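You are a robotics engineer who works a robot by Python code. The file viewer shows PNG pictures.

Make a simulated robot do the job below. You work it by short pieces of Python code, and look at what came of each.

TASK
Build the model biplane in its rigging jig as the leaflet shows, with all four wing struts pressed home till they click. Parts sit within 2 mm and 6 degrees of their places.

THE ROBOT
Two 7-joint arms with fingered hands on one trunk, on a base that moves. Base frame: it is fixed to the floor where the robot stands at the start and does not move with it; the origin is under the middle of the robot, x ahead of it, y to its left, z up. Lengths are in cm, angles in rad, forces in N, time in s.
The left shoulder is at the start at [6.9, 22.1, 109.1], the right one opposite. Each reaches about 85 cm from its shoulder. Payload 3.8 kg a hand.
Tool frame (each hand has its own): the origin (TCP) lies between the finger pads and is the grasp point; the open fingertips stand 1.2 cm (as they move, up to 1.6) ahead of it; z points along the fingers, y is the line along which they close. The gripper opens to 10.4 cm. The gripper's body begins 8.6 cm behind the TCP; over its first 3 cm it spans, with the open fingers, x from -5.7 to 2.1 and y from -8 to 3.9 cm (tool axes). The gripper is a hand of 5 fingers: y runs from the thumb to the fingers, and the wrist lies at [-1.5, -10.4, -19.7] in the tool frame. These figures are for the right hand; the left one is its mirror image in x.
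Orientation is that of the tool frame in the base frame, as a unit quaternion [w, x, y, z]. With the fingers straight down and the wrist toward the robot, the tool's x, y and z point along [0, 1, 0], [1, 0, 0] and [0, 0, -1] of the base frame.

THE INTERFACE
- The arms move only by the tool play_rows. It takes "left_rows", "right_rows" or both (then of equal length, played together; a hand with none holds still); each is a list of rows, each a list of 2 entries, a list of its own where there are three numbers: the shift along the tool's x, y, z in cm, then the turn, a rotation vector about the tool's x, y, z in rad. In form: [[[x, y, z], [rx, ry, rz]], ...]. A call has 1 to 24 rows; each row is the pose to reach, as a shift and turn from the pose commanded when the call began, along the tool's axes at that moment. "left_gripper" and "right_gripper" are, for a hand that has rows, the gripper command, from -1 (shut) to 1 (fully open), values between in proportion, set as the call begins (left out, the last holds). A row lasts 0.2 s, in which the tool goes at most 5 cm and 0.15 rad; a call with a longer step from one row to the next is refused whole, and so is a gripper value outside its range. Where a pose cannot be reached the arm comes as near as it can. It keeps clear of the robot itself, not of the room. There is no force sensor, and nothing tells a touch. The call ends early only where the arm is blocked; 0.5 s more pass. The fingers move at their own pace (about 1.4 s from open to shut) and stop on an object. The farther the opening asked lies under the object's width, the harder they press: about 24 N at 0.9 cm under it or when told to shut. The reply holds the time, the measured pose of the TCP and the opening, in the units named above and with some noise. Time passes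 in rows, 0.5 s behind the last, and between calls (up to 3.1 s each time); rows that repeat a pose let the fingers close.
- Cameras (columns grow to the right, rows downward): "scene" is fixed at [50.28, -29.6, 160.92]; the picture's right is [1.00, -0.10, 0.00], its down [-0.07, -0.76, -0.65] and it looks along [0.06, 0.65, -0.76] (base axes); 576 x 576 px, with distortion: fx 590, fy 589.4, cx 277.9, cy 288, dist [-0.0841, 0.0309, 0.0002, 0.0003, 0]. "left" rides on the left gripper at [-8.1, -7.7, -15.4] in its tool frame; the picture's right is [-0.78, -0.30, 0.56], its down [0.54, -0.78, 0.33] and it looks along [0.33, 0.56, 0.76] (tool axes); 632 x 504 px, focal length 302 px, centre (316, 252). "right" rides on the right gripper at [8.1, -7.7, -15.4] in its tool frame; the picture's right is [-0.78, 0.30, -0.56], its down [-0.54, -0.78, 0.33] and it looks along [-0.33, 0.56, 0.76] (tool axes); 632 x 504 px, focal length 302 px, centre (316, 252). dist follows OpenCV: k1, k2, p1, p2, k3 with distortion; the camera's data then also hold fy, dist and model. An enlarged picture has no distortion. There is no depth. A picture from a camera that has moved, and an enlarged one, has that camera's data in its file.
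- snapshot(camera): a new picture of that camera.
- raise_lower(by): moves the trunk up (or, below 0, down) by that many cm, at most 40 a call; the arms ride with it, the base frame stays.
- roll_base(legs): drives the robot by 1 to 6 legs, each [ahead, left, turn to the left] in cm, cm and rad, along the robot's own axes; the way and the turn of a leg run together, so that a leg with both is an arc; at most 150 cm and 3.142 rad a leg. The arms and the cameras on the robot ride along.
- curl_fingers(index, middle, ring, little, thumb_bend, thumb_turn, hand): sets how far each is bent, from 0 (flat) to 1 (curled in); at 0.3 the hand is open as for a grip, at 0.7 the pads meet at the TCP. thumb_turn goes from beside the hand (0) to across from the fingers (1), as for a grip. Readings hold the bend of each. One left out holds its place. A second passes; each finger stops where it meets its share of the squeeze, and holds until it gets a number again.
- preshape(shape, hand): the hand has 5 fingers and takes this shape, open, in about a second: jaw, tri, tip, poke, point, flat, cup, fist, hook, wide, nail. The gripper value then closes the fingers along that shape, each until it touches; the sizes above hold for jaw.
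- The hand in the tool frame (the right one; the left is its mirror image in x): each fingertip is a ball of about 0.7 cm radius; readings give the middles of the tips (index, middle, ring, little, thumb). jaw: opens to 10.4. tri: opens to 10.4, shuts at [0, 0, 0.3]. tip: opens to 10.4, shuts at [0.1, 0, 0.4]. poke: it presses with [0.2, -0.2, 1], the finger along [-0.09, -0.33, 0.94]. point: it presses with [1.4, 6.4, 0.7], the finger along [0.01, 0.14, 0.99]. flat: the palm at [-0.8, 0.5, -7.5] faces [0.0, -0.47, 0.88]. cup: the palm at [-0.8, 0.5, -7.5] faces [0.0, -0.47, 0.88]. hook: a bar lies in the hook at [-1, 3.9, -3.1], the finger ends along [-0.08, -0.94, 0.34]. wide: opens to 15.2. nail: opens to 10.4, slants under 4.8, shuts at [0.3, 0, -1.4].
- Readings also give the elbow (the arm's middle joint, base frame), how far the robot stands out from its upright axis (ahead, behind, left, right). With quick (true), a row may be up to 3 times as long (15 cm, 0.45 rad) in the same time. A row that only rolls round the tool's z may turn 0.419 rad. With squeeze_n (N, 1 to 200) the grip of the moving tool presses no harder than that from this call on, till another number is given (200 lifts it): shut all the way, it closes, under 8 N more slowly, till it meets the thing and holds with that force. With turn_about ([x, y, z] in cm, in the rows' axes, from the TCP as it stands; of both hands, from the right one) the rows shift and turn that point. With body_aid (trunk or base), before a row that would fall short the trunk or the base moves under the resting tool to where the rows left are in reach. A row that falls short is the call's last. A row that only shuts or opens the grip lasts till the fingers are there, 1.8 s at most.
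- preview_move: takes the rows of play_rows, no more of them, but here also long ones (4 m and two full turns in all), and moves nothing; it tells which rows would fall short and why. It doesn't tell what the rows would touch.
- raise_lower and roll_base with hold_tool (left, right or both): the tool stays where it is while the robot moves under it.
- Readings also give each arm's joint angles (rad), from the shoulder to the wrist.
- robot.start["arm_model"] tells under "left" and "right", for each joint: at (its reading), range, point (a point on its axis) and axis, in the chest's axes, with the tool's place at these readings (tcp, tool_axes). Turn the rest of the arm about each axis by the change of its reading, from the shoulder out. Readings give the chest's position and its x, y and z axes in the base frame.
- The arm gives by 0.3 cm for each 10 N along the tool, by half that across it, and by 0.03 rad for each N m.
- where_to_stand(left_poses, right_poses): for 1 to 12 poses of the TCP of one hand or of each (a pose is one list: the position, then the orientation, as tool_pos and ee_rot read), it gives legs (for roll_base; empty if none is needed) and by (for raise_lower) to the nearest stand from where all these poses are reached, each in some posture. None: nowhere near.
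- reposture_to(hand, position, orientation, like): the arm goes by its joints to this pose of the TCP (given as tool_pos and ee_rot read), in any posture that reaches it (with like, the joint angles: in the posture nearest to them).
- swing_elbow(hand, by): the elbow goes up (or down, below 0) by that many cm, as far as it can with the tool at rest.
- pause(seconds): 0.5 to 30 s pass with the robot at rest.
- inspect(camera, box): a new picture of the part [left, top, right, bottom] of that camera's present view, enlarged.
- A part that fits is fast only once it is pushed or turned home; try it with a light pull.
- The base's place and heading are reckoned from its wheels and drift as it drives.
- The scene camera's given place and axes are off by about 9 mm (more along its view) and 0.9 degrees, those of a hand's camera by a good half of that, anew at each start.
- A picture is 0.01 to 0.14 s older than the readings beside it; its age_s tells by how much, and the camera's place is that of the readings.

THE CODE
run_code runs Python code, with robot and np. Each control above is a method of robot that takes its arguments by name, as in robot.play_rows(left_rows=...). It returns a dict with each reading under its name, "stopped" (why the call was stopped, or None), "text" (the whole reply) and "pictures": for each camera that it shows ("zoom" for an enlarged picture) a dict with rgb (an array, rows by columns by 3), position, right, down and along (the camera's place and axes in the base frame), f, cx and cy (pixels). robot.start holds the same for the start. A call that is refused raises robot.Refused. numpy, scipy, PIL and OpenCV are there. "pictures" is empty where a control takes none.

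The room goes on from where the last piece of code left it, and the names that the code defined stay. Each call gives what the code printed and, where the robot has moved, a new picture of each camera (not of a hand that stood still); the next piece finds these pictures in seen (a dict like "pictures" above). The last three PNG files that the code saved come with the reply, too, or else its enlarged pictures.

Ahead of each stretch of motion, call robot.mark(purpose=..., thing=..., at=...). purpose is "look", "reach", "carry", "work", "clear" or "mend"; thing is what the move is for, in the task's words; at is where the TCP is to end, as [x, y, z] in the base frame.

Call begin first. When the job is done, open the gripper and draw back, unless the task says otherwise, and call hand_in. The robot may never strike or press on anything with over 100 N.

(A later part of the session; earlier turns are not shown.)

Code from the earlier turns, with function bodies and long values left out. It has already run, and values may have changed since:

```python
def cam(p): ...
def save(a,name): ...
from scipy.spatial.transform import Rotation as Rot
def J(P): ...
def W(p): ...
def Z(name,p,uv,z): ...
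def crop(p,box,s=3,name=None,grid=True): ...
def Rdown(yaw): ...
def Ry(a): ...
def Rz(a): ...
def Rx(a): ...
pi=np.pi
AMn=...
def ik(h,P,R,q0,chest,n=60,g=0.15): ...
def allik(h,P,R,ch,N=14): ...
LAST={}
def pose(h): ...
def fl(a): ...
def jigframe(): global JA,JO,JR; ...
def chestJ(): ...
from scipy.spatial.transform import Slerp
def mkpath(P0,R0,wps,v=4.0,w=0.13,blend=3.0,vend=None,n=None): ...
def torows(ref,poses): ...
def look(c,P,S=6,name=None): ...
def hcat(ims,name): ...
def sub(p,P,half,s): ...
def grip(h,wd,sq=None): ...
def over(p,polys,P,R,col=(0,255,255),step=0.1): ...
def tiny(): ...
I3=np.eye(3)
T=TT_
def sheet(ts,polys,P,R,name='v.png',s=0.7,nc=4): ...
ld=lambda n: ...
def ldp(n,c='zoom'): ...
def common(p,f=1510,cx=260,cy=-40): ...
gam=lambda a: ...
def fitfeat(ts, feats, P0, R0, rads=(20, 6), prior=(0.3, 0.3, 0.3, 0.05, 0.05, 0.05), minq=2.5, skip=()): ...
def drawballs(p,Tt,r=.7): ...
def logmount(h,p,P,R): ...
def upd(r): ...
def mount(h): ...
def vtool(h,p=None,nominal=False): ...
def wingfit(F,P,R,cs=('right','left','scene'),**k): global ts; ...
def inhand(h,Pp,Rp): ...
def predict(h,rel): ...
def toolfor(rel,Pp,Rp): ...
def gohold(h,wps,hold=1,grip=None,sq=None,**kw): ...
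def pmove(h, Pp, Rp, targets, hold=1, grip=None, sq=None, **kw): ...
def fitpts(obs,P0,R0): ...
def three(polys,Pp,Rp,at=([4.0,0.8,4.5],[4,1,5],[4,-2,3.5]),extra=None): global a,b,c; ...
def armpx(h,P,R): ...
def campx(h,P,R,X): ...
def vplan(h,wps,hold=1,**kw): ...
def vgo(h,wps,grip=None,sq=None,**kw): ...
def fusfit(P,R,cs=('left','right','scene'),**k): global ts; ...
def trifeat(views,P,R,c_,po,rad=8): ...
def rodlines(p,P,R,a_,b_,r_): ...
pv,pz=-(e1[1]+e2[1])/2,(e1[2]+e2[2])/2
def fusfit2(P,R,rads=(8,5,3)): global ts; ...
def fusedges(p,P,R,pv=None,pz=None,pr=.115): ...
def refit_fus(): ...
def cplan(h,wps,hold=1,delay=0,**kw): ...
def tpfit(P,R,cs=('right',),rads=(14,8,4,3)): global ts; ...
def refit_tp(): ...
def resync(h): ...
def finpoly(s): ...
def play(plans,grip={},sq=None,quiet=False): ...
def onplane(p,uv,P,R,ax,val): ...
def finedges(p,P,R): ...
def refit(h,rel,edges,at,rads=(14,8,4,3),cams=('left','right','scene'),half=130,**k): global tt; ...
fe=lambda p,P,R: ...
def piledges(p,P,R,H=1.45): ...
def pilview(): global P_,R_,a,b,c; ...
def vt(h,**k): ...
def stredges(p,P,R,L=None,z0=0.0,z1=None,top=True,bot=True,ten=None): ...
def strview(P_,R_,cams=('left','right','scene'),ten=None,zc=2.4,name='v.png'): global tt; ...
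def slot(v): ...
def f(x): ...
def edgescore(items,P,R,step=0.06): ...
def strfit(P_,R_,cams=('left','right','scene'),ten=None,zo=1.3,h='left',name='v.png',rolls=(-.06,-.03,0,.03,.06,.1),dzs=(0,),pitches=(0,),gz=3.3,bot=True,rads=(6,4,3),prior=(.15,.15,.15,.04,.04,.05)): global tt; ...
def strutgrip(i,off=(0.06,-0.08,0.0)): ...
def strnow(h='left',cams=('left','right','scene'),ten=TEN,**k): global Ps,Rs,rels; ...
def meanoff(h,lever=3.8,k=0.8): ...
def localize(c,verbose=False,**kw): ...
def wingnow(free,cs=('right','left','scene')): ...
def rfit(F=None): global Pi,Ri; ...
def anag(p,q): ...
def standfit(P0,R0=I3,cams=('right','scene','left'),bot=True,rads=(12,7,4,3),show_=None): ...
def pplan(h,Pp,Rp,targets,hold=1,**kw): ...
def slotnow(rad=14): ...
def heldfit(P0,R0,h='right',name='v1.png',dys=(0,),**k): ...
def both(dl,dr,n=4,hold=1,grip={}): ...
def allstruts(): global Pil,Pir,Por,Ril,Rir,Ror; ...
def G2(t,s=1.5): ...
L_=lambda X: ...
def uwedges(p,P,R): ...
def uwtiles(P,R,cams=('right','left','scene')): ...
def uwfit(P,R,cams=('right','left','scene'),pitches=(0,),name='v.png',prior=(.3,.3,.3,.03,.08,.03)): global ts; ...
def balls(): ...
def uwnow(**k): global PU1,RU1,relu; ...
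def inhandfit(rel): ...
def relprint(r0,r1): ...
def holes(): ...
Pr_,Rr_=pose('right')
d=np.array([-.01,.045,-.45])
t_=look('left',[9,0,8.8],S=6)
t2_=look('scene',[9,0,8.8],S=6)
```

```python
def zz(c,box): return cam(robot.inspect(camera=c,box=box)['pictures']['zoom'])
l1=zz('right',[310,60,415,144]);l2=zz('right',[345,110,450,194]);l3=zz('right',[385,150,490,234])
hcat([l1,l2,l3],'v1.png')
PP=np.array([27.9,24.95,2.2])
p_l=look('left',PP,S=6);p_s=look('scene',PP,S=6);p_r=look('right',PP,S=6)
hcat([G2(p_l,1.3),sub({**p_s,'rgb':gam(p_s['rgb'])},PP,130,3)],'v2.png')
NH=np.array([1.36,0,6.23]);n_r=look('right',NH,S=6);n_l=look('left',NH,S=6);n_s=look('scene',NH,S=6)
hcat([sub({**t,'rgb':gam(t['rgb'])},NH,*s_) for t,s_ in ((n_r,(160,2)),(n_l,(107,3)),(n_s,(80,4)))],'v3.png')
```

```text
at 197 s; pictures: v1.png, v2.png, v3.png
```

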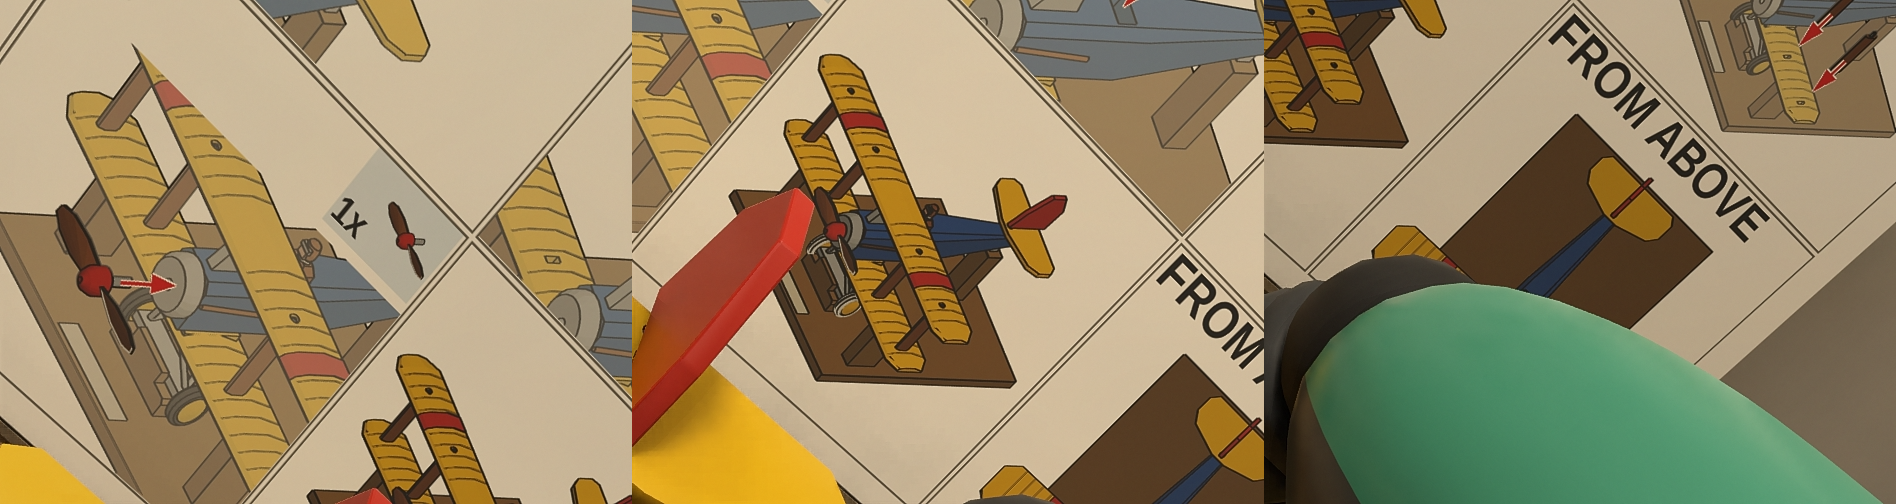

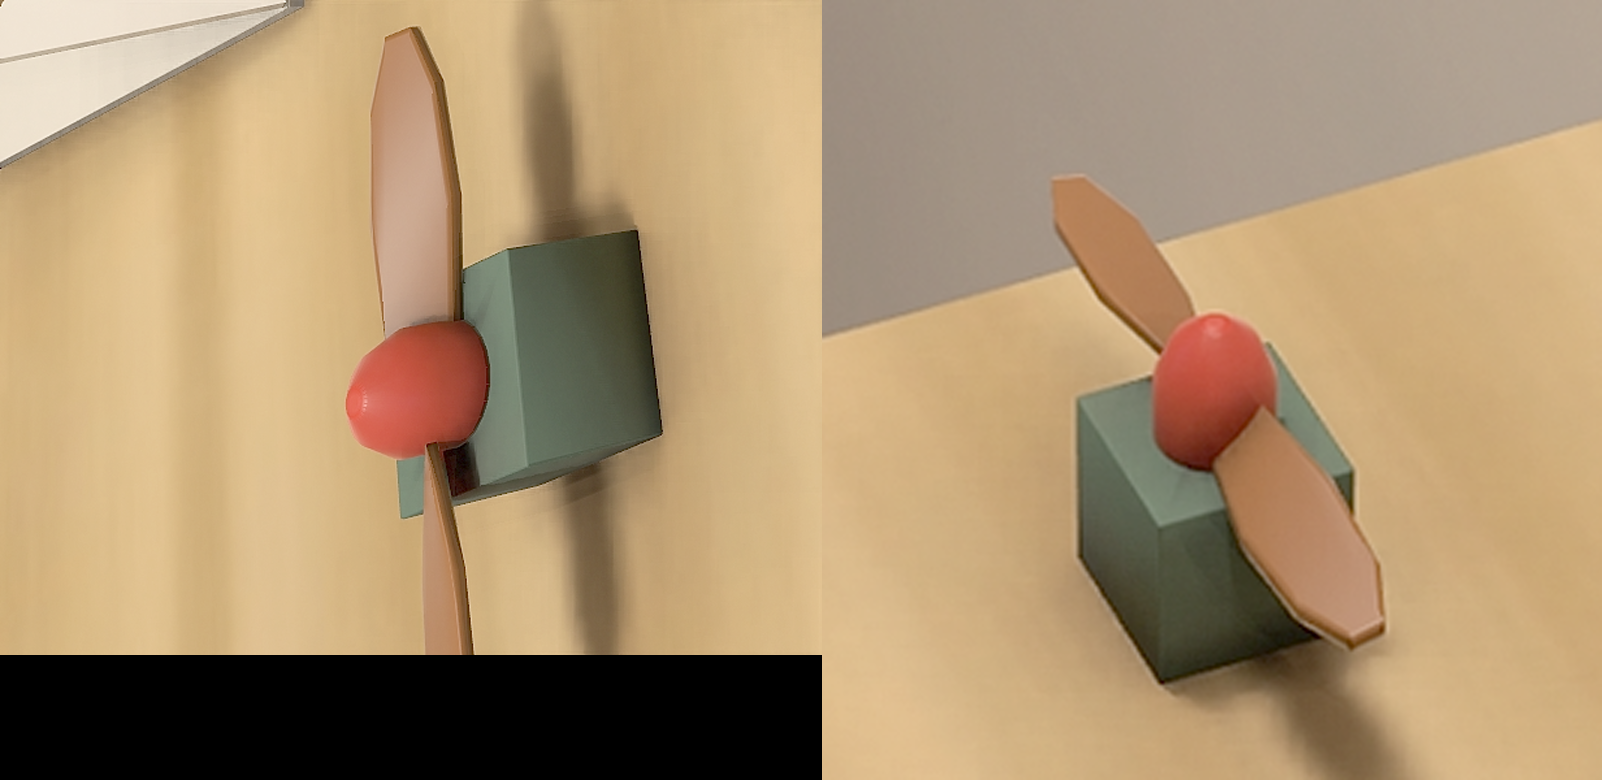

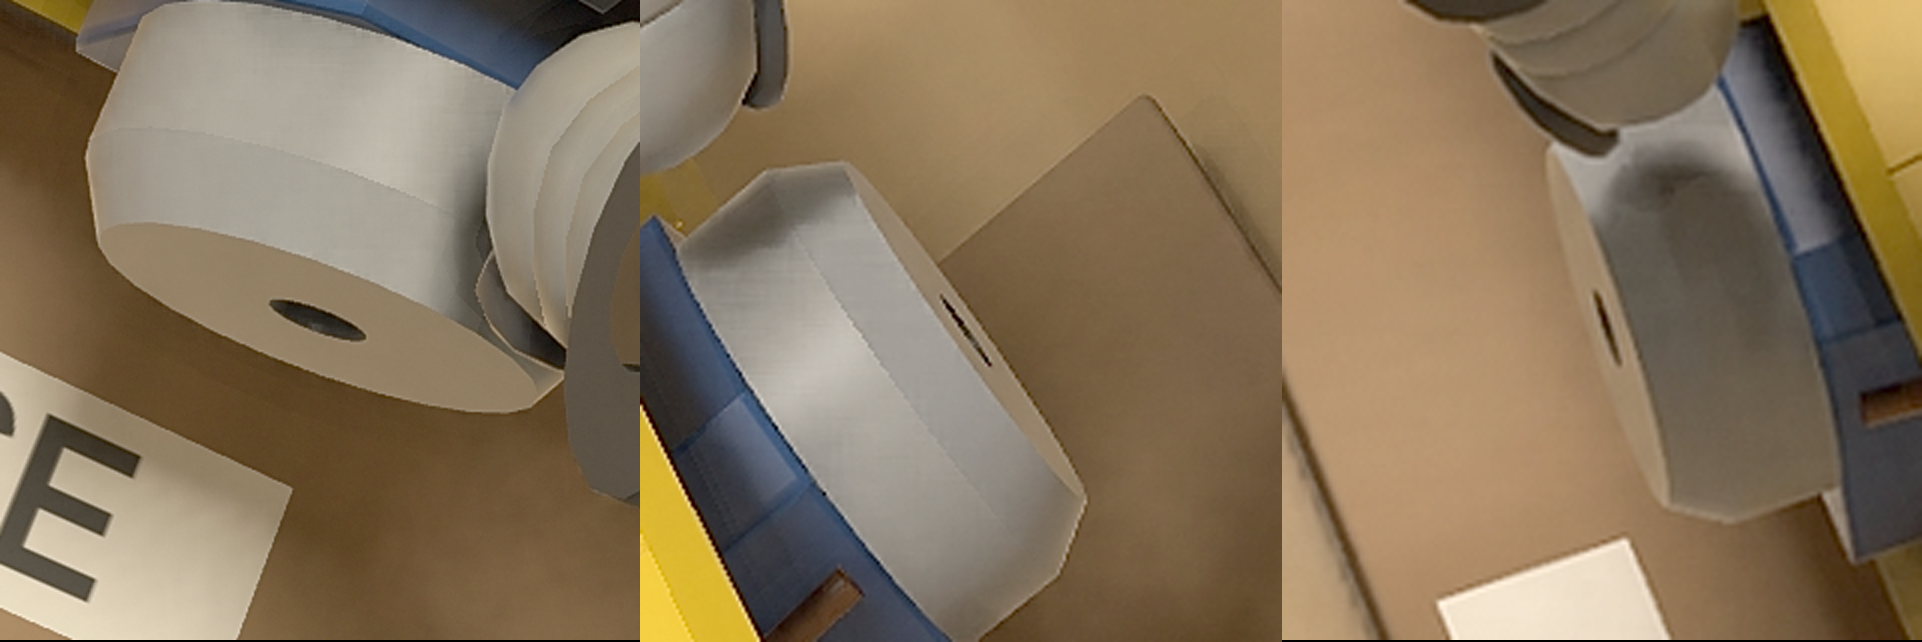

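```python
nr,nl,ns=[sub(t,NH,*s_) for t,s_ in ((n_r,(160,2)),(n_l,(107,3)),(n_s,(80,4)))]
NH=T('nose hole',nr,(318,320),nl,(326,331),ns,(326,328));print()
for uv in((270,304),(366,336),(100,240),(535,400)): print(onplane(nr,uv,np.zeros(3),I3,0,NH[0])-NH)
pl_=G2(p_l,1.3);ps_=sub(p_s,PP,130,3)
tip=T('tip',pl_,(355,405),ps_,(394,322))
b1=T('blk',pl_,(508,249),ps_,(338,528));b2=T('blk',pl_,(527,465),ps_,(255,399));b3=T('blk',pl_,(401,518),ps_,(448,342));T('blade',pl_,(402,32),ps_,(547,633));print()
Z('blk4',ps_,(533,468),b1[2]);Z('far blade',ps_,(248,177),2.2)
hcat([crop(pl_,[300,280,560,540],3),crop({**ps_,'rgb':gam(ps_['rgb'])},[280,280,540,540],3)],'v1.png')
save(G2(p_r,1.5),'v2.png')
```

```text
nose hole [ 1.37 -0.    6.16] e 0.0; 
[ 0.      0.2354 -0.1342]
[ 0.     -0.228   0.1507]
[ 0.      1.1328 -0.4939]
[ 0.     -1.1282  0.5028]
tip [27.94 25.01  3.16] e 0.01; blk [26.74 23.8   1.56] e 0.0; blk [26.75 26.16  1.57] e 0.0; blk [29.12 26.17  1.58] e 0.01; blade [27.93 20.8   2.02] e 0.02; 
blk4 [29.15 23.86  1.56]
far blade [27.89 29.03  2.2 ]
at 197 s; pictures: v1.png, v2.png
```

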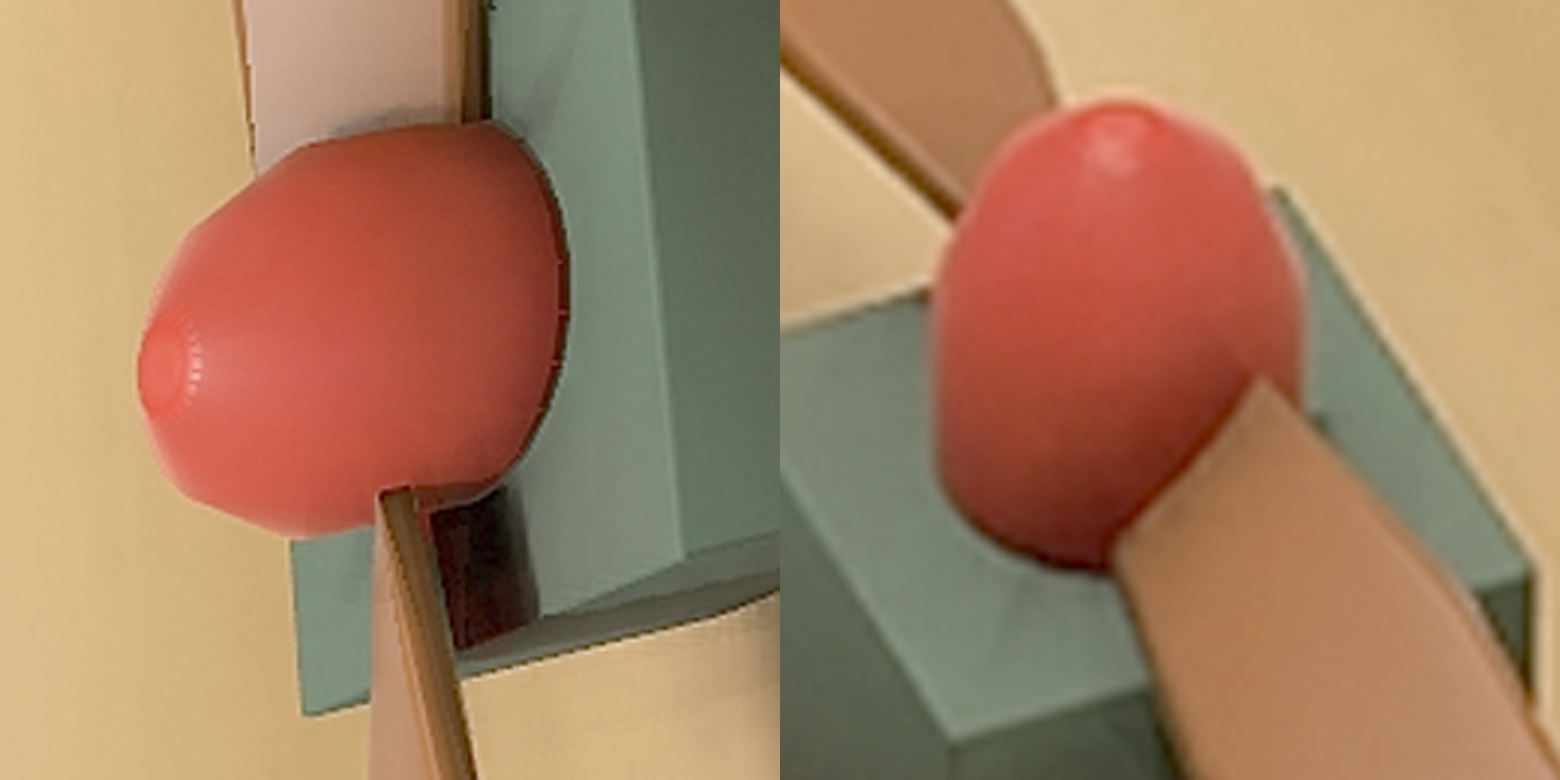

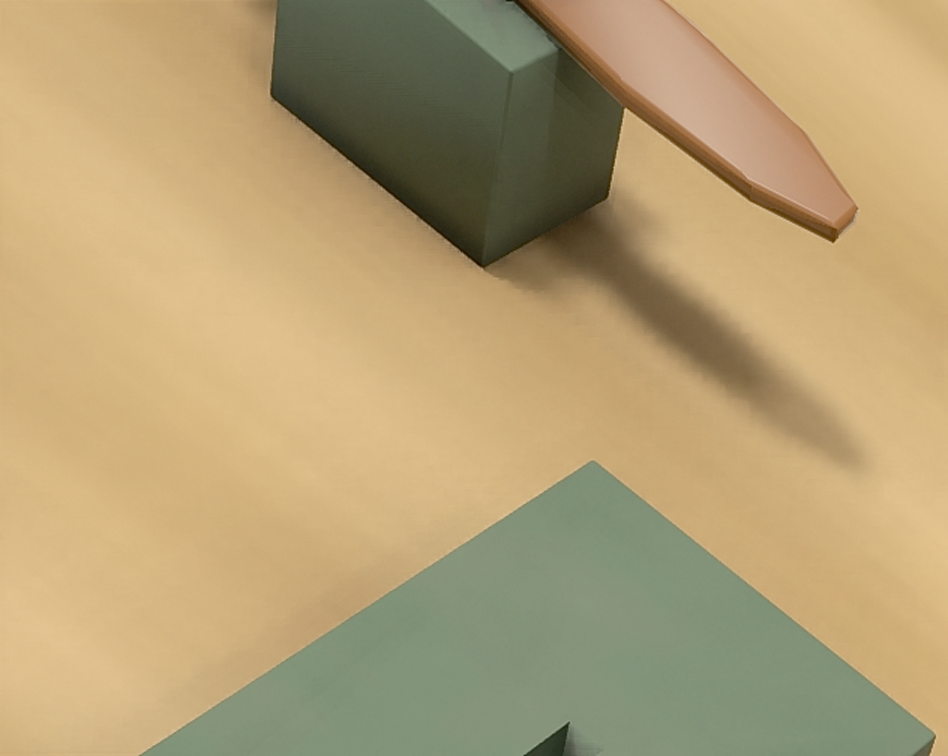

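```python
for j in robot.start['arm_model']['left']['joints'] if 'joints' in robot.start['arm_model']['left'] else robot.start['arm_model']['left']: print(j)
print(LAST['stands out'],J(LAST['chest position']),J(LAST['left_elbow']),J(LAST['right_elbow']))
```

```text
at
range
point
axis
slides
tcp
tool_axes
[57.8, 36.1, 50.2, 41.5] [-40.163    2.0685  27.0627] [-17.9476  44.8462  16.6827] [-10.0433 -33.4553  24.4927]
at 197 s; pictures: none, as the robot has not moved
```

```python
print(AMn['left']['rg'].round(2));ch=chestJ();q0=np.array(LAST['left_joint angles'])
P,R=vtool('left');print(ik('left',P,R,q0,ch)[0].round(2),q0)
PRO=np.array([27.94,25.0,1.57])
def pickR(psi,phi): return Rz(psi)@Rx(phi)@Rdown(0)     # phi>0: wrist toward -v
def placeR(Rk,flip): return (Rx(pi) if flip else I3)@Ry(-pi/2)@Rk
for flip in (0,1):
  for psi in (0,-.6,.6):
    for phi in (-.5,0,.5):
        Rk=pickR(psi,phi);Pk=PRO+[0,0,.75]-Rk@[0,0,.33];Rq=placeR(Rk,flip);Pq=NH+[-.75,0,0]-Rq@[0,0,.33]
        qk,e,m,el=ik('left',Pk,Rk,q0,ch,n=100)
        s=allik('left',Pq,Rq,ch,N=10)
        print(flip,psi,phi,'pick',qk.round(1),round(e,1),m.min().round(2),'| wrist',(Pq+Rq@[1.5,-10.4,-19.7]).round(0),[(o[0].round(1).tolist(),round(float(o[1]),2),o[2].round(0).tolist()) for o in s[:2]])
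```

```text
[[-1.15  2.97]
 [-0.4   2.57]
 [-2.57  2.57]
 [ 0.03  2.51]
 [-2.86  2.86]
 [-2.01  2.01]
 [-3.    3.  ]]
[ 1.41  0.95 -0.94  1.65  1.94 -1.48 -0.91] [ 1.197  0.819 -0.625  1.651  1.765 -1.646 -0.859]
0 0 -0.5 pick [ 1.3  0.7 -0.8  1.1  1.3 -1.   0.3] 0.0 1.04 | wrist [-16.  11.  -4.] [([1.0, 0.7, -1.8, 2.0, 1.4, 1.3, -1.0], 0.53, [-20.0, 41.0, 8.0]), ([0.1, 0.5, -0.8, 2.0, 0.6, 0.7, -0.5], 0.53, [-38.0, 35.0, -1.0])]
0 0 0 pick [ 1.4  0.6 -1.1  1.2  0.9 -1.2  0.5] 0.0 0.85 | wrist [-19.   1.  -4.] [([0.5, 0.4, -1.3, 1.9, -1.9, -1.4, 1.7], 0.63, [-29.0, 33.0, -1.0]), ([-0.2, -0.0, -0.7, 1.9, 0.4, 0.9, -0.9], 0.4, [-45.0, 22.0, -2.0])]
0 0 0.5 pick [ 1.5  0.4 -1.2  1.2  0.5 -1.4  0.5] 0.0 0.62 | wrist [-18.  -8.  -4.] [([0.3, 0.0, -1.2, 1.6, -2.1, -1.6, 1.5], 0.39, [-31.0, 22.0, -3.0]), ([0.1, -0.1, -1.0, 1.6, 0.8, 1.4, -1.5], 0.29, [-37.0, 18.0, -3.0])]
0 -0.6 -0.5 pick [ 1.6  0.2 -0.7  0.1  1.6 -1.4 -0.8] 2.9 0.02 | wrist [-16.  15.   4.] [([0.5, 0.9, -1.2, 2.3, -1.6, -0.6, 1.6], 0.24, [-29.0, 45.0, 7.0]), ([1.1, 0.9, -1.8, 2.3, 1.7, 0.9, -1.5], 0.24, [-21.0, 46.0, 14.0])]
0 -0.6 0 pick [ 1.4  0.6 -1.   1.   1.3 -1.1 -0.4] 0.0 0.89 | wrist [-19.   7.  -2.] [([0.8, 0.6, -1.6, 2.1, -1.6, -1.3, 1.2], 0.44, [-22.0, 39.0, 6.0]), ([0.1, 0.4, -0.9, 2.1, 1.0, 0.7, -1.7], 0.44, [-37.0, 35.0, -1.0])]
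0 -0.6 0.5 pick [ 1.3  0.6 -1.   1.4  0.7 -1.1 -0.1] 0.0 0.94 | wrist [-18.  -1.  -7.] [([0.4, 0.3, -1.2, 1.7, -2.1, -1.4, 1.1], 0.65, [-30.0, 29.0, -2.0]), ([0.7, 0.3, -1.6, 1.7, 1.3, 1.6, -2.1], 0.39, [-22.0, 31.0, 2.0])]
0 0.6 -0.5 pick [ 1.2  0.7 -0.9  1.5  0.6 -1.1  1.3] 0.0 0.91 | wrist [-16.   3.  -9.] [([0.1, 0.2, -0.8, 1.7, 0.6, 1.2, -0.2], 0.57, [-38.0, 27.0, -3.0]), ([0.5, 0.4, -1.3, 1.7, -2.0, -1.5, 2.7], 0.32, [-27.0, 33.0, -0.0])]
0 0.6 0 pick [ 1.5  0.5 -1.2  1.2  0.6 -1.4  1.2] 0.0 0.57 | wrist [-19.  -5.  -3.] [([0.3, 0.1, -1.1, 1.7, 1.1, 1.5, -0.9], 0.51, [-34.0, 25.0, -3.0]), ([0.2, 0.1, -1.1, 1.7, -2.0, -1.5, 2.3], 0.49, [-35.0, 24.0, -3.0])]
0 0.6 0.5 pick [ 1.6 -0.  -1.2  0.4  0.4 -1.5  0.8] 0.0 0.36 | wrist [-18. -13.   2.] [([0.2, -0.2, -1.1, 1.6, -2.0, -1.7, 1.8], 0.19, [-34.0, 16.0, -2.0]), ([0.2, -0.2, -1.0, 1.6, 1.1, 1.7, -1.3], 0.17, [-35.0, 15.0, -2.0])]
1 0 -0.5 pick [ 1.3  0.7 -0.8  1.1  1.3 -1.   0.3] 0.0 1.04 | wrist [-16. -11.  17.] [([2.1, -0.2, -2.0, 1.9, -1.9, 1.8, 2.5], 0.21, [-9.0, 16.0, 34.0]), ([0.3, -0.3, -1.0, 1.9, -1.1, -1.8, -2.2], 0.06, [-33.0, 12.0, -0.0])]
1 0 0 pick [ 1.4  0.6 -1.1  1.2  0.9 -1.2  0.5] 0.0 0.85 | wrist [-19.  -2.  17.] [([2.1, 0.1, -2.0, 2.2, -2.4, 1.6, 2.3], 0.27, [-8.0, 25.0, 33.0]), ([0.1, -0.1, -1.0, 2.2, 2.3, 1.6, 0.6], 0.27, [-37.0, 19.0, -3.0])]
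1 0 0.5 pick [ 1.5  0.4 -1.2  1.2  0.5 -1.4  0.5] 0.0 0.62 | wrist [-18.   8.  17.] [([0.7, 0.6, -1.1, 2.5, 0.1, -1.4, -2.3], 0.05, [-24.0, 38.0, 4.0]), ([-0.2, -0.3, -0.6, 2.5, -0.3, -1.3, 2.8], 0.05, [-46.0, 14.0, 0.0])]
1 -0.6 -0.5 pick [ 1.6  0.2 -0.7  0.1  1.6 -1.4 -0.8] 2.9 0.02 | wrist [-16. -15.   9.] [([0.3, -0.4, -1.0, 1.6, -1.5, -1.8, -2.4], 0.05, [-33.0, 12.0, -0.0]), ([0.2, -0.4, -1.0, 1.6, 1.6, 1.8, 0.7], 0.04, [-34.0, 12.0, -0.0])]
1 -0.6 0 pick [ 1.4  0.6 -1.   1.   1.3 -1.1 -0.4] 0.0 0.89 | wrist [-19.  -7.  14.] [([2.1, -0.2, -2.1, 2.0, -2.0, 1.8, 1.9], 0.2, [-10.0, 16.0, 35.0]), ([0.1, -0.2, -1.0, 2.0, 1.9, 1.6, 0.2], 0.19, [-37.0, 16.0, -2.0])]
1 -0.6 0.5 pick [ 1.3  0.6 -1.   1.4  0.7 -1.1 -0.1] 0.0 0.94 | wrist [-18.   1.  19.] [([2.1, 0.3, -2.0, 2.3, -2.3, 1.6, 1.4], 0.21, [-8.0, 30.0, 33.0]), ([1.3, 0.4, -1.5, 2.3, 0.3, -2.0, -2.3], 0.05, [-12.0, 33.0, 12.0])]
1 0.6 -0.5 pick [ 1.2  0.7 -0.9  1.5  0.6 -1.1  1.3] 0.0 0.91 | wrist [-16.  -3.  21.] [([1.8, 0.2, -1.7, 2.2, -2.4, 1.7, 2.7], 0.3, [-7.0, 28.0, 25.0]), ([1.8, 0.2, -1.7, 2.2, 0.7, -1.7, -0.5], 0.3, [-7.0, 28.0, 25.0])]
1 0.6 0 pick [ 1.5  0.5 -1.2  1.2  0.6 -1.4  1.2] 0.0 0.57 | wrist [-19.   5.  16.] [([0.1, 0.0, -0.8, 2.4, 2.7, 1.3, 1.0], 0.11, [-39.0, 23.0, -3.0])]
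1 0.6 0.5 pick [ 1.6 -0.  -1.2  0.4  0.4 -1.5  0.8] 0.0 0.36 | wrist [-18.  13.  10.] [([0.5, 0.8, -1.1, 2.4, -0.2, -0.7, -1.7], 0.08, [-28.0, 44.0, 6.0]), ([-0.4, -0.3, -0.4, 2.4, 0.4, -0.9, 2.8], 0.08, [-49.0, 16.0, 1.0])]
at 197 s; pictures: none, as the robot has not moved
```

```python
t_=look('left',[-1,0,17],S=1.6);Pt,Rt=vtool('right')
g=[np.array([[0,y,0.5],[0,y,-22]]) for y in (-2,-4,-6,-8,-10,-12)]+[np.array([[0,0,z],[0,-12,z]]) for z in (0,-4,-8,-12,-16,-20)]
t2_=look('scene',[-1,0,17],S=3)
hcat([over(G2(t,1.5),g,Pt,Rt,step=.25) for t in (t_,t2_)],'v1.png')
```

```text
at 197 s; pictures: v1.png
```

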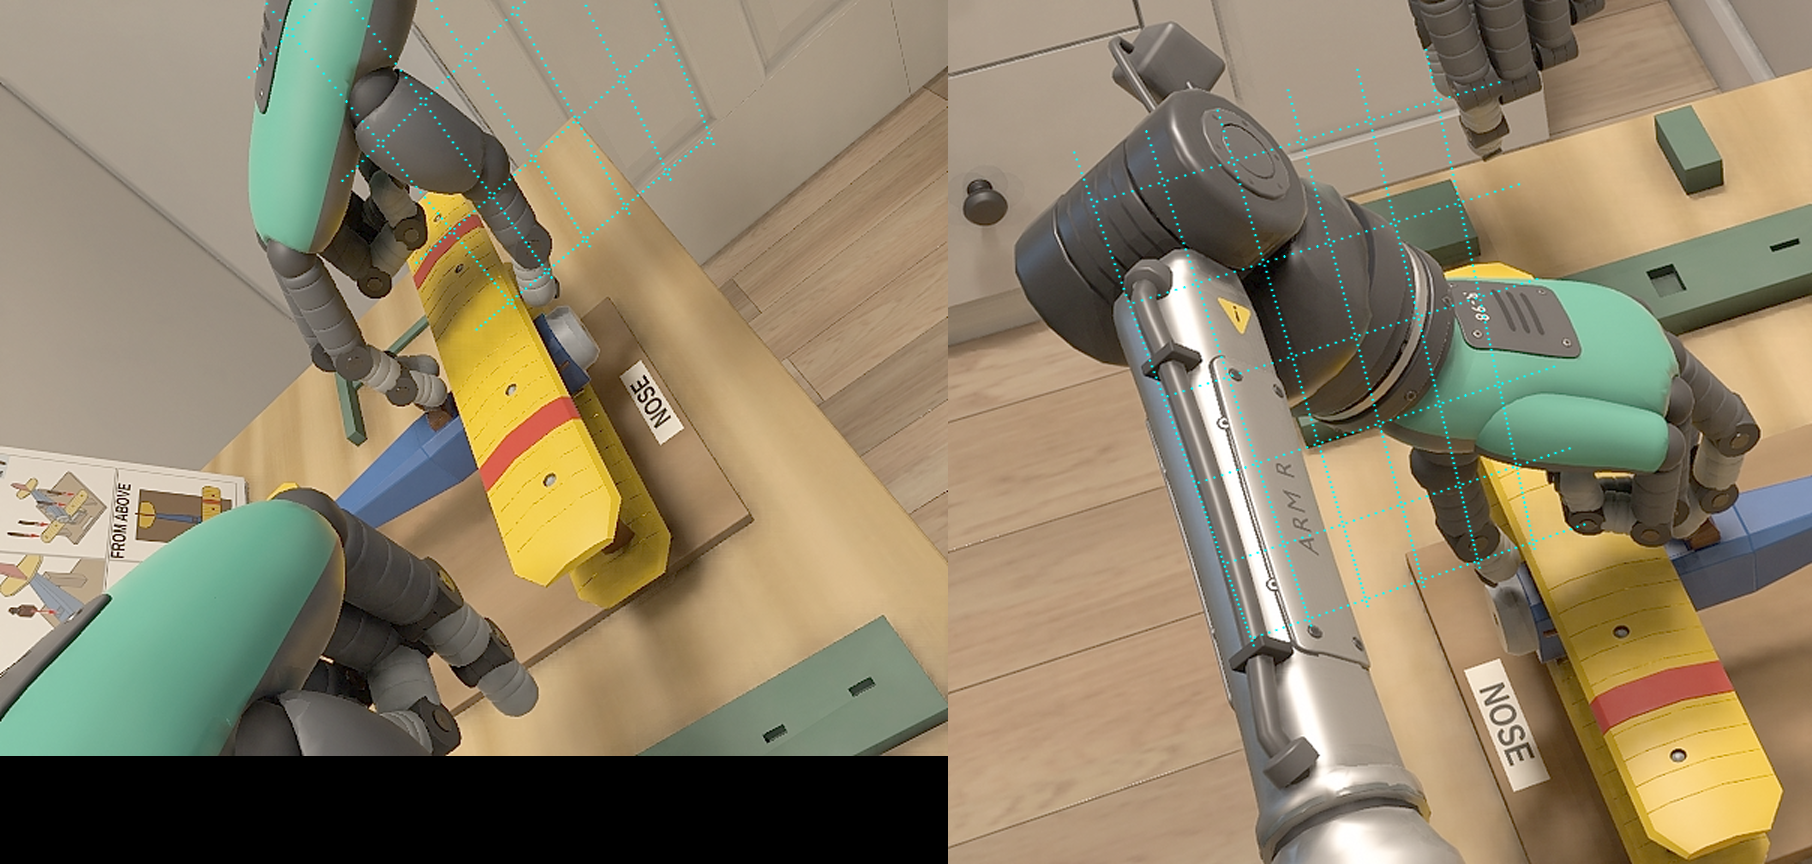

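```python
PCP=np.array([-0.05,-0.08,0.33])
def propath(phi,psi=0):
    Rk=pickR(psi,phi);Pk=PRO+[0,0,.75]-Rk@PCP;Rq=placeR(Rk,0);Pq=NH+[-.75,0,0]-Rq@PCP
    go=[([17,23,11.5],Rx(phi/2)@Rdown(-.75)),(Pk+[-.5,0,5],Rk),(Pk,Rk)]
    car=[(Pk+[0,0,4],Rk),([15,21,14],Ry(-.45)@Rk),([1,13,15.5],Ry(-1.0)@Rk),([-4,3,9.5],Ry(-1.45)@Rk),(Pq+[-3,0,.2],Rq),(Pq,Rq)]
    return go,car
for phi in (0,-.3,-.5):
    go,car=propath(phi);ref=pose('left');wps=go+car;ps=[];last=(J(ref[0]),JR.T@ref[1])
    for w_ in wps:
        sl=Slerp([0,1],Rot.from_matrix([last[1],w_[1]]))
        for f in (.5,1): ps.append((W(np.array(last[0])*(1-f)+np.array(w_[0])*f),JR@sl(f).as_matrix()))
        last=w_
    r=robot.preview_move(left_rows=torows(ref,ps));print(phi,r['text'])
    q=q0.copy();out=[]
    for P_,R_ in mkpath(J(ref[0]),JR.T@ref[1],wps,blend=.5):
        q,e,m,el=ik('left',P_,R_,q,ch,n=12,g=0.03);out.append((q.copy(),e,m.min(),el))
    for o in out[::3]+[out[-1]]: print('   ',o[0].round(2),round(o[1],2),round(o[2],2),o[3].round(0))
print([k for k in r if k not in LAST])
```

```text
0 left hand would fall short: row 11, 12, 13, 14, 15, 16, 17 (row 11: joint 4 at its end (1 is at the shoulder); short by 0.6 cm and 0.017 rad; another posture of the arm reaches the last pose; with body_aid the robot looks for a place from which the rows are in reach)
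left fingertips at the last pose, as now bent (base frame): [[41.3, 27.4, 91.0], [36.1, 26.5, 88.6], [34.9, 27.9, 88.3], [33.9, 28.8, 88.1], [41.2, 27.4, 86.9]]
    [ 1.21  0.82 -0.64  1.64  1.74 -1.61 -0.82] 0.0 0.4 [-18.  45.  17.]
    [ 1.25  0.85 -0.69  1.63  1.57 -1.45 -0.52] 0.0 0.56 [-18.  45.  18.]
    [ 1.31  0.83 -0.77  1.59  1.34 -1.36 -0.17] 0.0 0.65 [-17.  45.  19.]
    [ 1.36  0.73 -0.86  1.46  1.07 -1.29  0.19] 0.0 0.71 [-15.  42.  19.]
    [ 1.4   0.6  -0.95  1.25  0.84 -1.25  0.49] 0.0 0.76 [-12.  39.  18.]
    [ 1.32  0.78 -0.93  1.65  0.74 -1.26  0.7 ] 0.0 0.75 [-16.  43.  18.]
    [ 1.14  1.05 -0.9   2.29  0.37 -1.27  1.12] 0.0 0.22 [-22.  49.  18.]
    [ 0.9   1.05 -1.12  2.5  -0.45 -1.47  1.37] 8.9 0.01 [-25.  48.  14.]
    [ 0.71  0.7  -1.52  2.4  -1.4  -1.55  1.44] 0.0 0.12 [-25.  41.   5.]
    [ 0.68  0.43 -1.57  1.9  -1.74 -1.58  1.68] 0.0 0.43 [-24.  34.   2.]
    [ 0.69  0.42 -1.54  1.87 -1.73 -1.56  1.7 ] 0.0 0.45 [-24.  34.   2.]
-0.3 left hand would fall short: row 12, 13, 14, 15, 16, 17, 18 (row 12: joint 4 at its end (1 is at the shoulder); short by 8.4 cm and 0.297 rad; another posture of the arm reaches the last pose; with body_aid the robot looks for a place from which the rows are in reach)
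left fingertips at the last pose, as now bent (base frame): [[41.3, 27.4, 91.0], [36.1, 28.1, 88.6], [35.4, 29.8, 88.3], [34.6, 30.9, 88.1], [41.2, 27.4, 86.9]]
    [ 1.2   0.82 -0.64  1.64  1.75 -1.61 -0.82] 0.0 0.4 [-18.  45.  17.]
    [ 1.21  0.86 -0.66  1.6   1.65 -1.43 -0.56] 0.0 0.58 [-18.  45.  17.]
    [ 1.23  0.86 -0.69  1.57  1.48 -1.29 -0.23] 0.0 0.72 [-18.  45.  18.]
    [ 1.28  0.78 -0.76  1.43  1.29 -1.2   0.1 ] 0.0 0.81 [-16.  44.  17.]
    [ 1.35  0.67 -0.82  1.23  1.1  -1.16  0.43] 0.0 0.85 [-14.  41.  18.]
    [ 1.26  0.77 -0.82  1.45  1.05 -1.09  0.56] 0.0 0.92 [-16.  43.  17.]
    [ 1.    1.13 -0.71  2.13  0.73 -0.91  1.01] 0.0 0.38 [-25.  50.  18.]
    [ 0.58  1.28 -0.64  2.5  -0.14 -0.92  1.57] 5.39 0.01 [-31.  52.  18.]
    [ 0.28  0.98 -0.95  2.5  -1.22 -0.99  1.69] 5.0 0.01 [-34.  47.   8.]
    [ 0.32  0.61 -1.22  2.09 -2.   -1.1   2.  ] 0.0 0.43 [-33.  39.   1.]
    [ 0.39  0.56 -1.2   1.97 -2.   -1.1   2.07] 0.0 0.55 [-31.  37.   1.]
-0.5 left hand would fall short: row 12, 13, 14, 15, 16 (row 12: joint 4 at its end (1 is at the shoulder); short by 6.5 cm and 0.244 rad; another posture of the arm reaches the last pose; with body_aid the robot looks for a place from which the rows are in reach)
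left fingertips at the last pose, as now bent (base frame): [[41.3, 27.3, 91.0], [36.3, 29.1, 88.6], [36.0, 30.9, 88.3], [35.5, 32.1, 88.1], [41.2, 27.4, 86.9]]
    [ 1.2   0.82 -0.63  1.64  1.76 -1.61 -0.83] 0.0 0.4 [-18.  45.  17.]
    [ 1.18  0.86 -0.63  1.58  1.69 -1.42 -0.58] 0.0 0.59 [-18.  45.  17.]
    [ 1.18  0.87 -0.65  1.56  1.56 -1.24 -0.27] 0.0 0.77 [-19.  46.  17.]
    [ 1.22  0.8  -0.7   1.4   1.43 -1.15  0.04] 0.0 0.86 [-17.  44.  17.]
    [ 1.28  0.7  -0.75  1.2   1.29 -1.09  0.36] 0.0 0.92 [-15.  42.  17.]
    [ 1.21  0.77 -0.75  1.36  1.25 -1.01  0.46] 0.0 1.0 [-17.  43.  16.]
    [ 0.88  1.16 -0.61  2.05  0.95 -0.7   0.9 ] 0.0 0.46 [-27.  50.  17.]
    [ 0.21  1.28 -0.25  2.5  -0.11 -0.58  1.64] 0.99 0.01 [-34.  52.  17.]
    [-0.24  0.69 -0.37  2.5  -1.3  -0.36  1.8 ] 4.31 0.01 [-44.  42.   4.]
    [ 0.06  0.59 -0.89  2.11 -2.33 -0.79  2.43] 0.0 0.4 [-39.  38.   1.]
    [ 0.19  0.55 -0.92  1.99 -2.31 -0.82  2.47] 0.0 0.53 [-35.  37.   0.]
['text', 'left hand would fall short', 'left fingertips at the last pose, as now bent (base frame)', 'pictures']
at 197 s; pictures: scene
```

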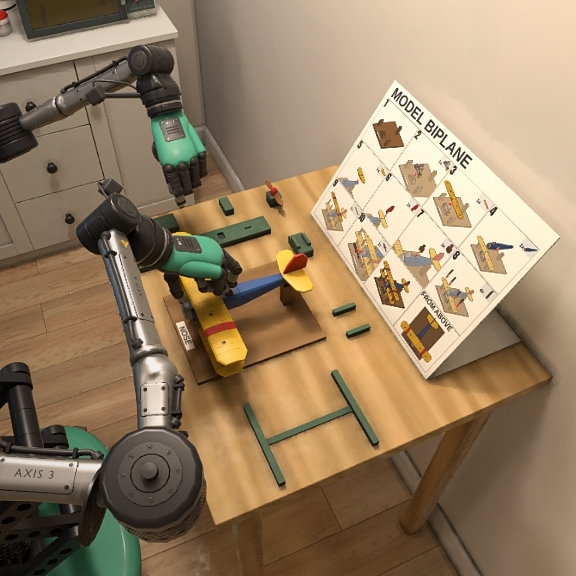

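```python
def propath(phi,psi=0):
    Rk=pickR(psi,phi);Pk=PRO+[0,0,.75]-Rk@PCP;Rq=placeR(Rk,0);Pq=NH+[-.75,0,0]-Rq@PCP
    go=[([17,23,11.5],Rx(phi/2)@Rdown(-.75)),(Pk+[-.5,0,5],Rk),(Pk,Rk)]
    car=[(Pk+[0,0,4],Rk),([23,14,13.5],Ry(-.5)@Rk),([14,3,16.5],Ry(-1.05)@Rk),([3,-1,15.5],Ry(-1.45)@Rk),([-3,0,10],Rq),(Pq+[-3,0,.2],Rq),(Pq,Rq)]
    return go,car
for phi in (0,-.2,-.35):
    go,car=propath(phi);ref=pose('left');wps=go+car;ps=[];last=(J(ref[0]),JR.T@ref[1])
    for w_ in wps:
        sl=Slerp([0,1],Rot.from_matrix([last[1],w_[1]]))
        for f in (.5,1): ps.append((W(np.array(last[0])*(1-f)+np.array(w_[0])*f),JR@sl(f).as_matrix()))
        last=w_
    r=robot.preview_move(left_rows=torows(ref,ps));print(phi,r['text'].split('\n')[0])
    q=q0.copy();out=[]
    for P_,R_ in mkpath(J(ref[0]),JR.T@ref[1],wps,blend=.5):
        q,e,m,el=ik('left',P_,R_,q,ch,n=12,g=0.03);out.append((q.copy(),e,m.min(),el))
    for o in out[15::2]+[out[-1]]: print('   ',o[0].round(2),round(o[1],2),round(o[2],2),o[3].round(0))
tiny()
```

```text
0 every row is in reach
    [ 1.37  0.65 -0.96  1.47  0.73 -1.23  0.66] 0.0 0.77 [-13.  40.  18.]
    [ 1.31  0.69 -1.    1.77  0.45 -1.22  0.93] 0.0 0.74 [-14.  41.  17.]
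    [ 1.25  0.67 -1.07  1.99  0.07 -1.28  1.16] 0.0 0.52 [-15.  40.  15.]
    [ 1.18  0.58 -1.19  2.11 -0.35 -1.38  1.3 ] 0.0 0.4 [-15.  38.  12.]
    [ 1.1   0.49 -1.36  2.15 -0.79 -1.48  1.39] 0.0 0.36 [-15.  36.  10.]
    [ 1.01  0.42 -1.56  2.13 -1.25 -1.59  1.44] 0.0 0.38 [-17.  34.   7.]
    [ 0.88  0.43 -1.71  2.06 -1.58 -1.68  1.52] 0.0 0.32 [-20.  34.   4.]
    [ 0.81  0.42 -1.7   1.9  -1.66 -1.69  1.67] 0.0 0.32 [-21.  34.   3.]
    [ 0.81  0.42 -1.66  1.87 -1.65 -1.66  1.69] 0.0 0.35 [-21.  34.   3.]
-0.2 every row is in reach
    [ 1.31  0.7  -0.87  1.45  0.9  -1.11  0.62] 0.0 0.89 [-15.  42.  17.]
    [ 1.23  0.75 -0.89  1.78  0.59 -1.05  0.91] 0.0 0.74 [-16.  43.  16.]
    [ 1.12  0.73 -0.93  2.01  0.17 -1.06  1.16] 0.0 0.5 [-17.  42.  13.]
    [ 1.    0.65 -1.01  2.15 -0.31 -1.1   1.31] 0.0 0.36 [-18.  40.  10.]
    [ 0.88  0.57 -1.14  2.21 -0.82 -1.14  1.43] 0.0 0.3 [-20.  38.   7.]
    [ 0.76  0.54 -1.32  2.21 -1.34 -1.21  1.56] 0.0 0.3 [-22.  37.   4.]
    [ 0.65  0.58 -1.48  2.14 -1.72 -1.33  1.72] 0.0 0.38 [-25.  38.   3.]
    [ 0.63  0.56 -1.5   1.97 -1.81 -1.38  1.87] 0.0 0.54 [-26.  37.   2.]
    [ 0.64  0.55 -1.48  1.94 -1.79 -1.36  1.89] 0.0 0.57 [-25.  37.   2.]
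-0.35 every row is in reach
    [ 1.26  0.73 -0.82  1.41  1.04 -1.03  0.57] 0.0 0.97 [-15.  42.  17.]
    [ 1.16  0.79 -0.82  1.75  0.72 -0.91  0.87] 0.0 0.76 [-18.  44.  15.]
    [ 1.03  0.77 -0.82  2.    0.27 -0.88  1.13] 0.0 0.51 [-19.  43.  12.]
    [ 0.86  0.67 -0.84  2.15 -0.24 -0.88  1.29] 0.0 0.36 [-20.  41.   8.]
    [ 0.66  0.57 -0.91  2.23 -0.8  -0.84  1.42] 0.0 0.29 [-24.  38.   4.]
    [ 0.47  0.53 -1.03  2.24 -1.45 -0.83  1.67] 0.0 0.27 [-28.  37.   1.]
    [ 0.38  0.62 -1.19  2.17 -1.9  -1.    1.94] 0.0 0.34 [-31.  39.   1.]
    [ 0.4   0.6  -1.23  2.   -2.   -1.09  2.1 ] 0.0 0.51 [-31.  39.   1.]
    [ 0.42  0.59 -1.22  1.98 -1.99 -1.08  2.12] 0.0 0.54 [-30.  38.   1.]
at 197 s; pictures: scene, t.png
```

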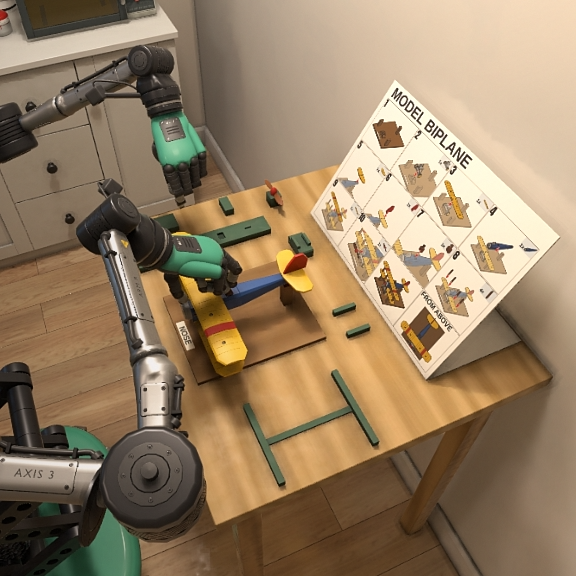

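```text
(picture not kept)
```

```python
qa=crop(pl_,[300,280,560,540],3);qb=crop(ps_,[280,280,540,540],3)
def ray(p,uv):
    d=p['along']+p['right']*(uv[0]-p['cx'])/p['f']+p['down']*(uv[1]-p['cy'])/p['f'];d=JR.T@d;return J(p['position']),d/np.linalg.norm(d)
def rz(p,uv):
    o,d=ray(p,uv);t=((PRO-o)[:2]@d[:2])/(d[:2]@d[:2]);X=o+t*d-PRO;return round(float(np.hypot(*X[:2])),3),round(float(X[2]),3)
print([rz(qa,uv) for uv in ((490,122),(310,143),(190,235),(152,310),(480,500),(310,538),(185,497),(148,420))])
print([rz(qb,uv) for uv in ((155,470),(150,320),(528,300),(528,400),(200,175),(470,170))])
print(Z('',qa,(570,300),1.6)-PRO,Z('',qb,(300,572),1.6)-PRO)
pz=[T('',pl_,a_,ps_,b_)-PRO for a_,b_ in (((413,27),(530,642)),((386,37),(562,622)),((435,84),(469,600)),((373,107),(559,565)),((447,195),(412,520)),((373,215),(530,510)))];print();print(np.round(pz,2))
hcat([crop({**pl_},[330,10,510,340],3),crop({**ps_,'rgb':gam(ps_['rgb'])},[350,380,600,680],3),crop({**ps_,'rgb':gam(ps_['rgb'])},[200,150,420,400],3)],'v1.png')
```

```text
[(0.679, -0.143), (0.717, 0.852), (0.466, 1.475), (0.229, 1.661), (0.671, -0.079), (0.67, 0.835), (0.436, 1.48), (0.147, 1.671)]
[(0.697, -0.045), (0.715, 0.684), (0.692, 0.79), (0.696, 0.306), (0.528, 1.381), (0.472, 1.412)]
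Traceback (most recent call last):
  File "code190", line 8, in <module>
    print(Z('',qa,(570,300),1.6)-PRO,Z('',qb,(300,572),1.6)-PRO)
          ~^^^^^^^^^^^^^^^^^^^^^
  File "code7", line 19, in Z
    P=J(onz(p,uv[0],uv[1],JO[2]+z));print(name,P.round(2));return P
        ~~~^^^^^^^^^^^^^^^^^^^^^^^
  File "code2", line 24, in onz
    d=ray(p,u,v);return p['position']+d*(z-p['position'][2])/d[2]
TypeError: ray() takes 2 positional arguments but 3 were given
at 197 s; pictures: none, as the robot has not moved
```

```python
import linecache
rayJ=ray
src=''.join(linecache.getlines('code2'));i=src.index('def ray(');j=src.index('\ndef ',i+5);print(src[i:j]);exec(src[i:j],globals())
def rz(p,uv):
    o,d=rayJ(p,uv);t=((PRO-o)[:2]@d[:2])/(d[:2]@d[:2]);X=o+t*d-PRO;return round(float(np.hypot(*X[:2])),3),round(float(X[2]),3)
print(Z('',qa,(570,300),1.57)-PRO,Z('',qb,(300,572),1.57)-PRO)
pz=[T('',pl_,a_,ps_,b_)-PRO for a_,b_ in (((413,27),(530,642)),((386,37),(562,622)),((435,84),(469,600)),((373,107),(559,565)),((447,195),(412,520)),((373,215),(530,510)))];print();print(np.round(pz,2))
ca=crop({**pl_},[330,10,510,340],3);cb=crop({**ps_,'rgb':gam(ps_['rgb'])},[350,380,600,680],3);cc=crop({**ps_,'rgb':gam(ps_['rgb'])},[200,150,420,400],3)
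hcat([ca,cb,cc],'v1.png')
```

```text
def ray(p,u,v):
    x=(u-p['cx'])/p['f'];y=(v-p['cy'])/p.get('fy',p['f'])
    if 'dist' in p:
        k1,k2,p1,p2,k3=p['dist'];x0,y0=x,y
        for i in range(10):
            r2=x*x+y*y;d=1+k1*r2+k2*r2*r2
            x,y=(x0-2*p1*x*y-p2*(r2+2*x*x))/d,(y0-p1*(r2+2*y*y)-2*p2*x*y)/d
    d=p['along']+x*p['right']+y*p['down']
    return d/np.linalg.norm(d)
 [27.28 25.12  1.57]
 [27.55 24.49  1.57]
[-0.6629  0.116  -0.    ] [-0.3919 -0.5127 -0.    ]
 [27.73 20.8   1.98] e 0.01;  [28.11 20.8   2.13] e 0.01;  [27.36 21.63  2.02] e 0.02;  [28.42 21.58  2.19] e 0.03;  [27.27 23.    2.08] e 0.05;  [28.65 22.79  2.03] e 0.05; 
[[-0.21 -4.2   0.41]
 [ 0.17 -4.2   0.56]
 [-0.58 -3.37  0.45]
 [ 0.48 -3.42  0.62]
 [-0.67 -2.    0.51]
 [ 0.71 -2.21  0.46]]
at 197 s; pictures: v1.png
```

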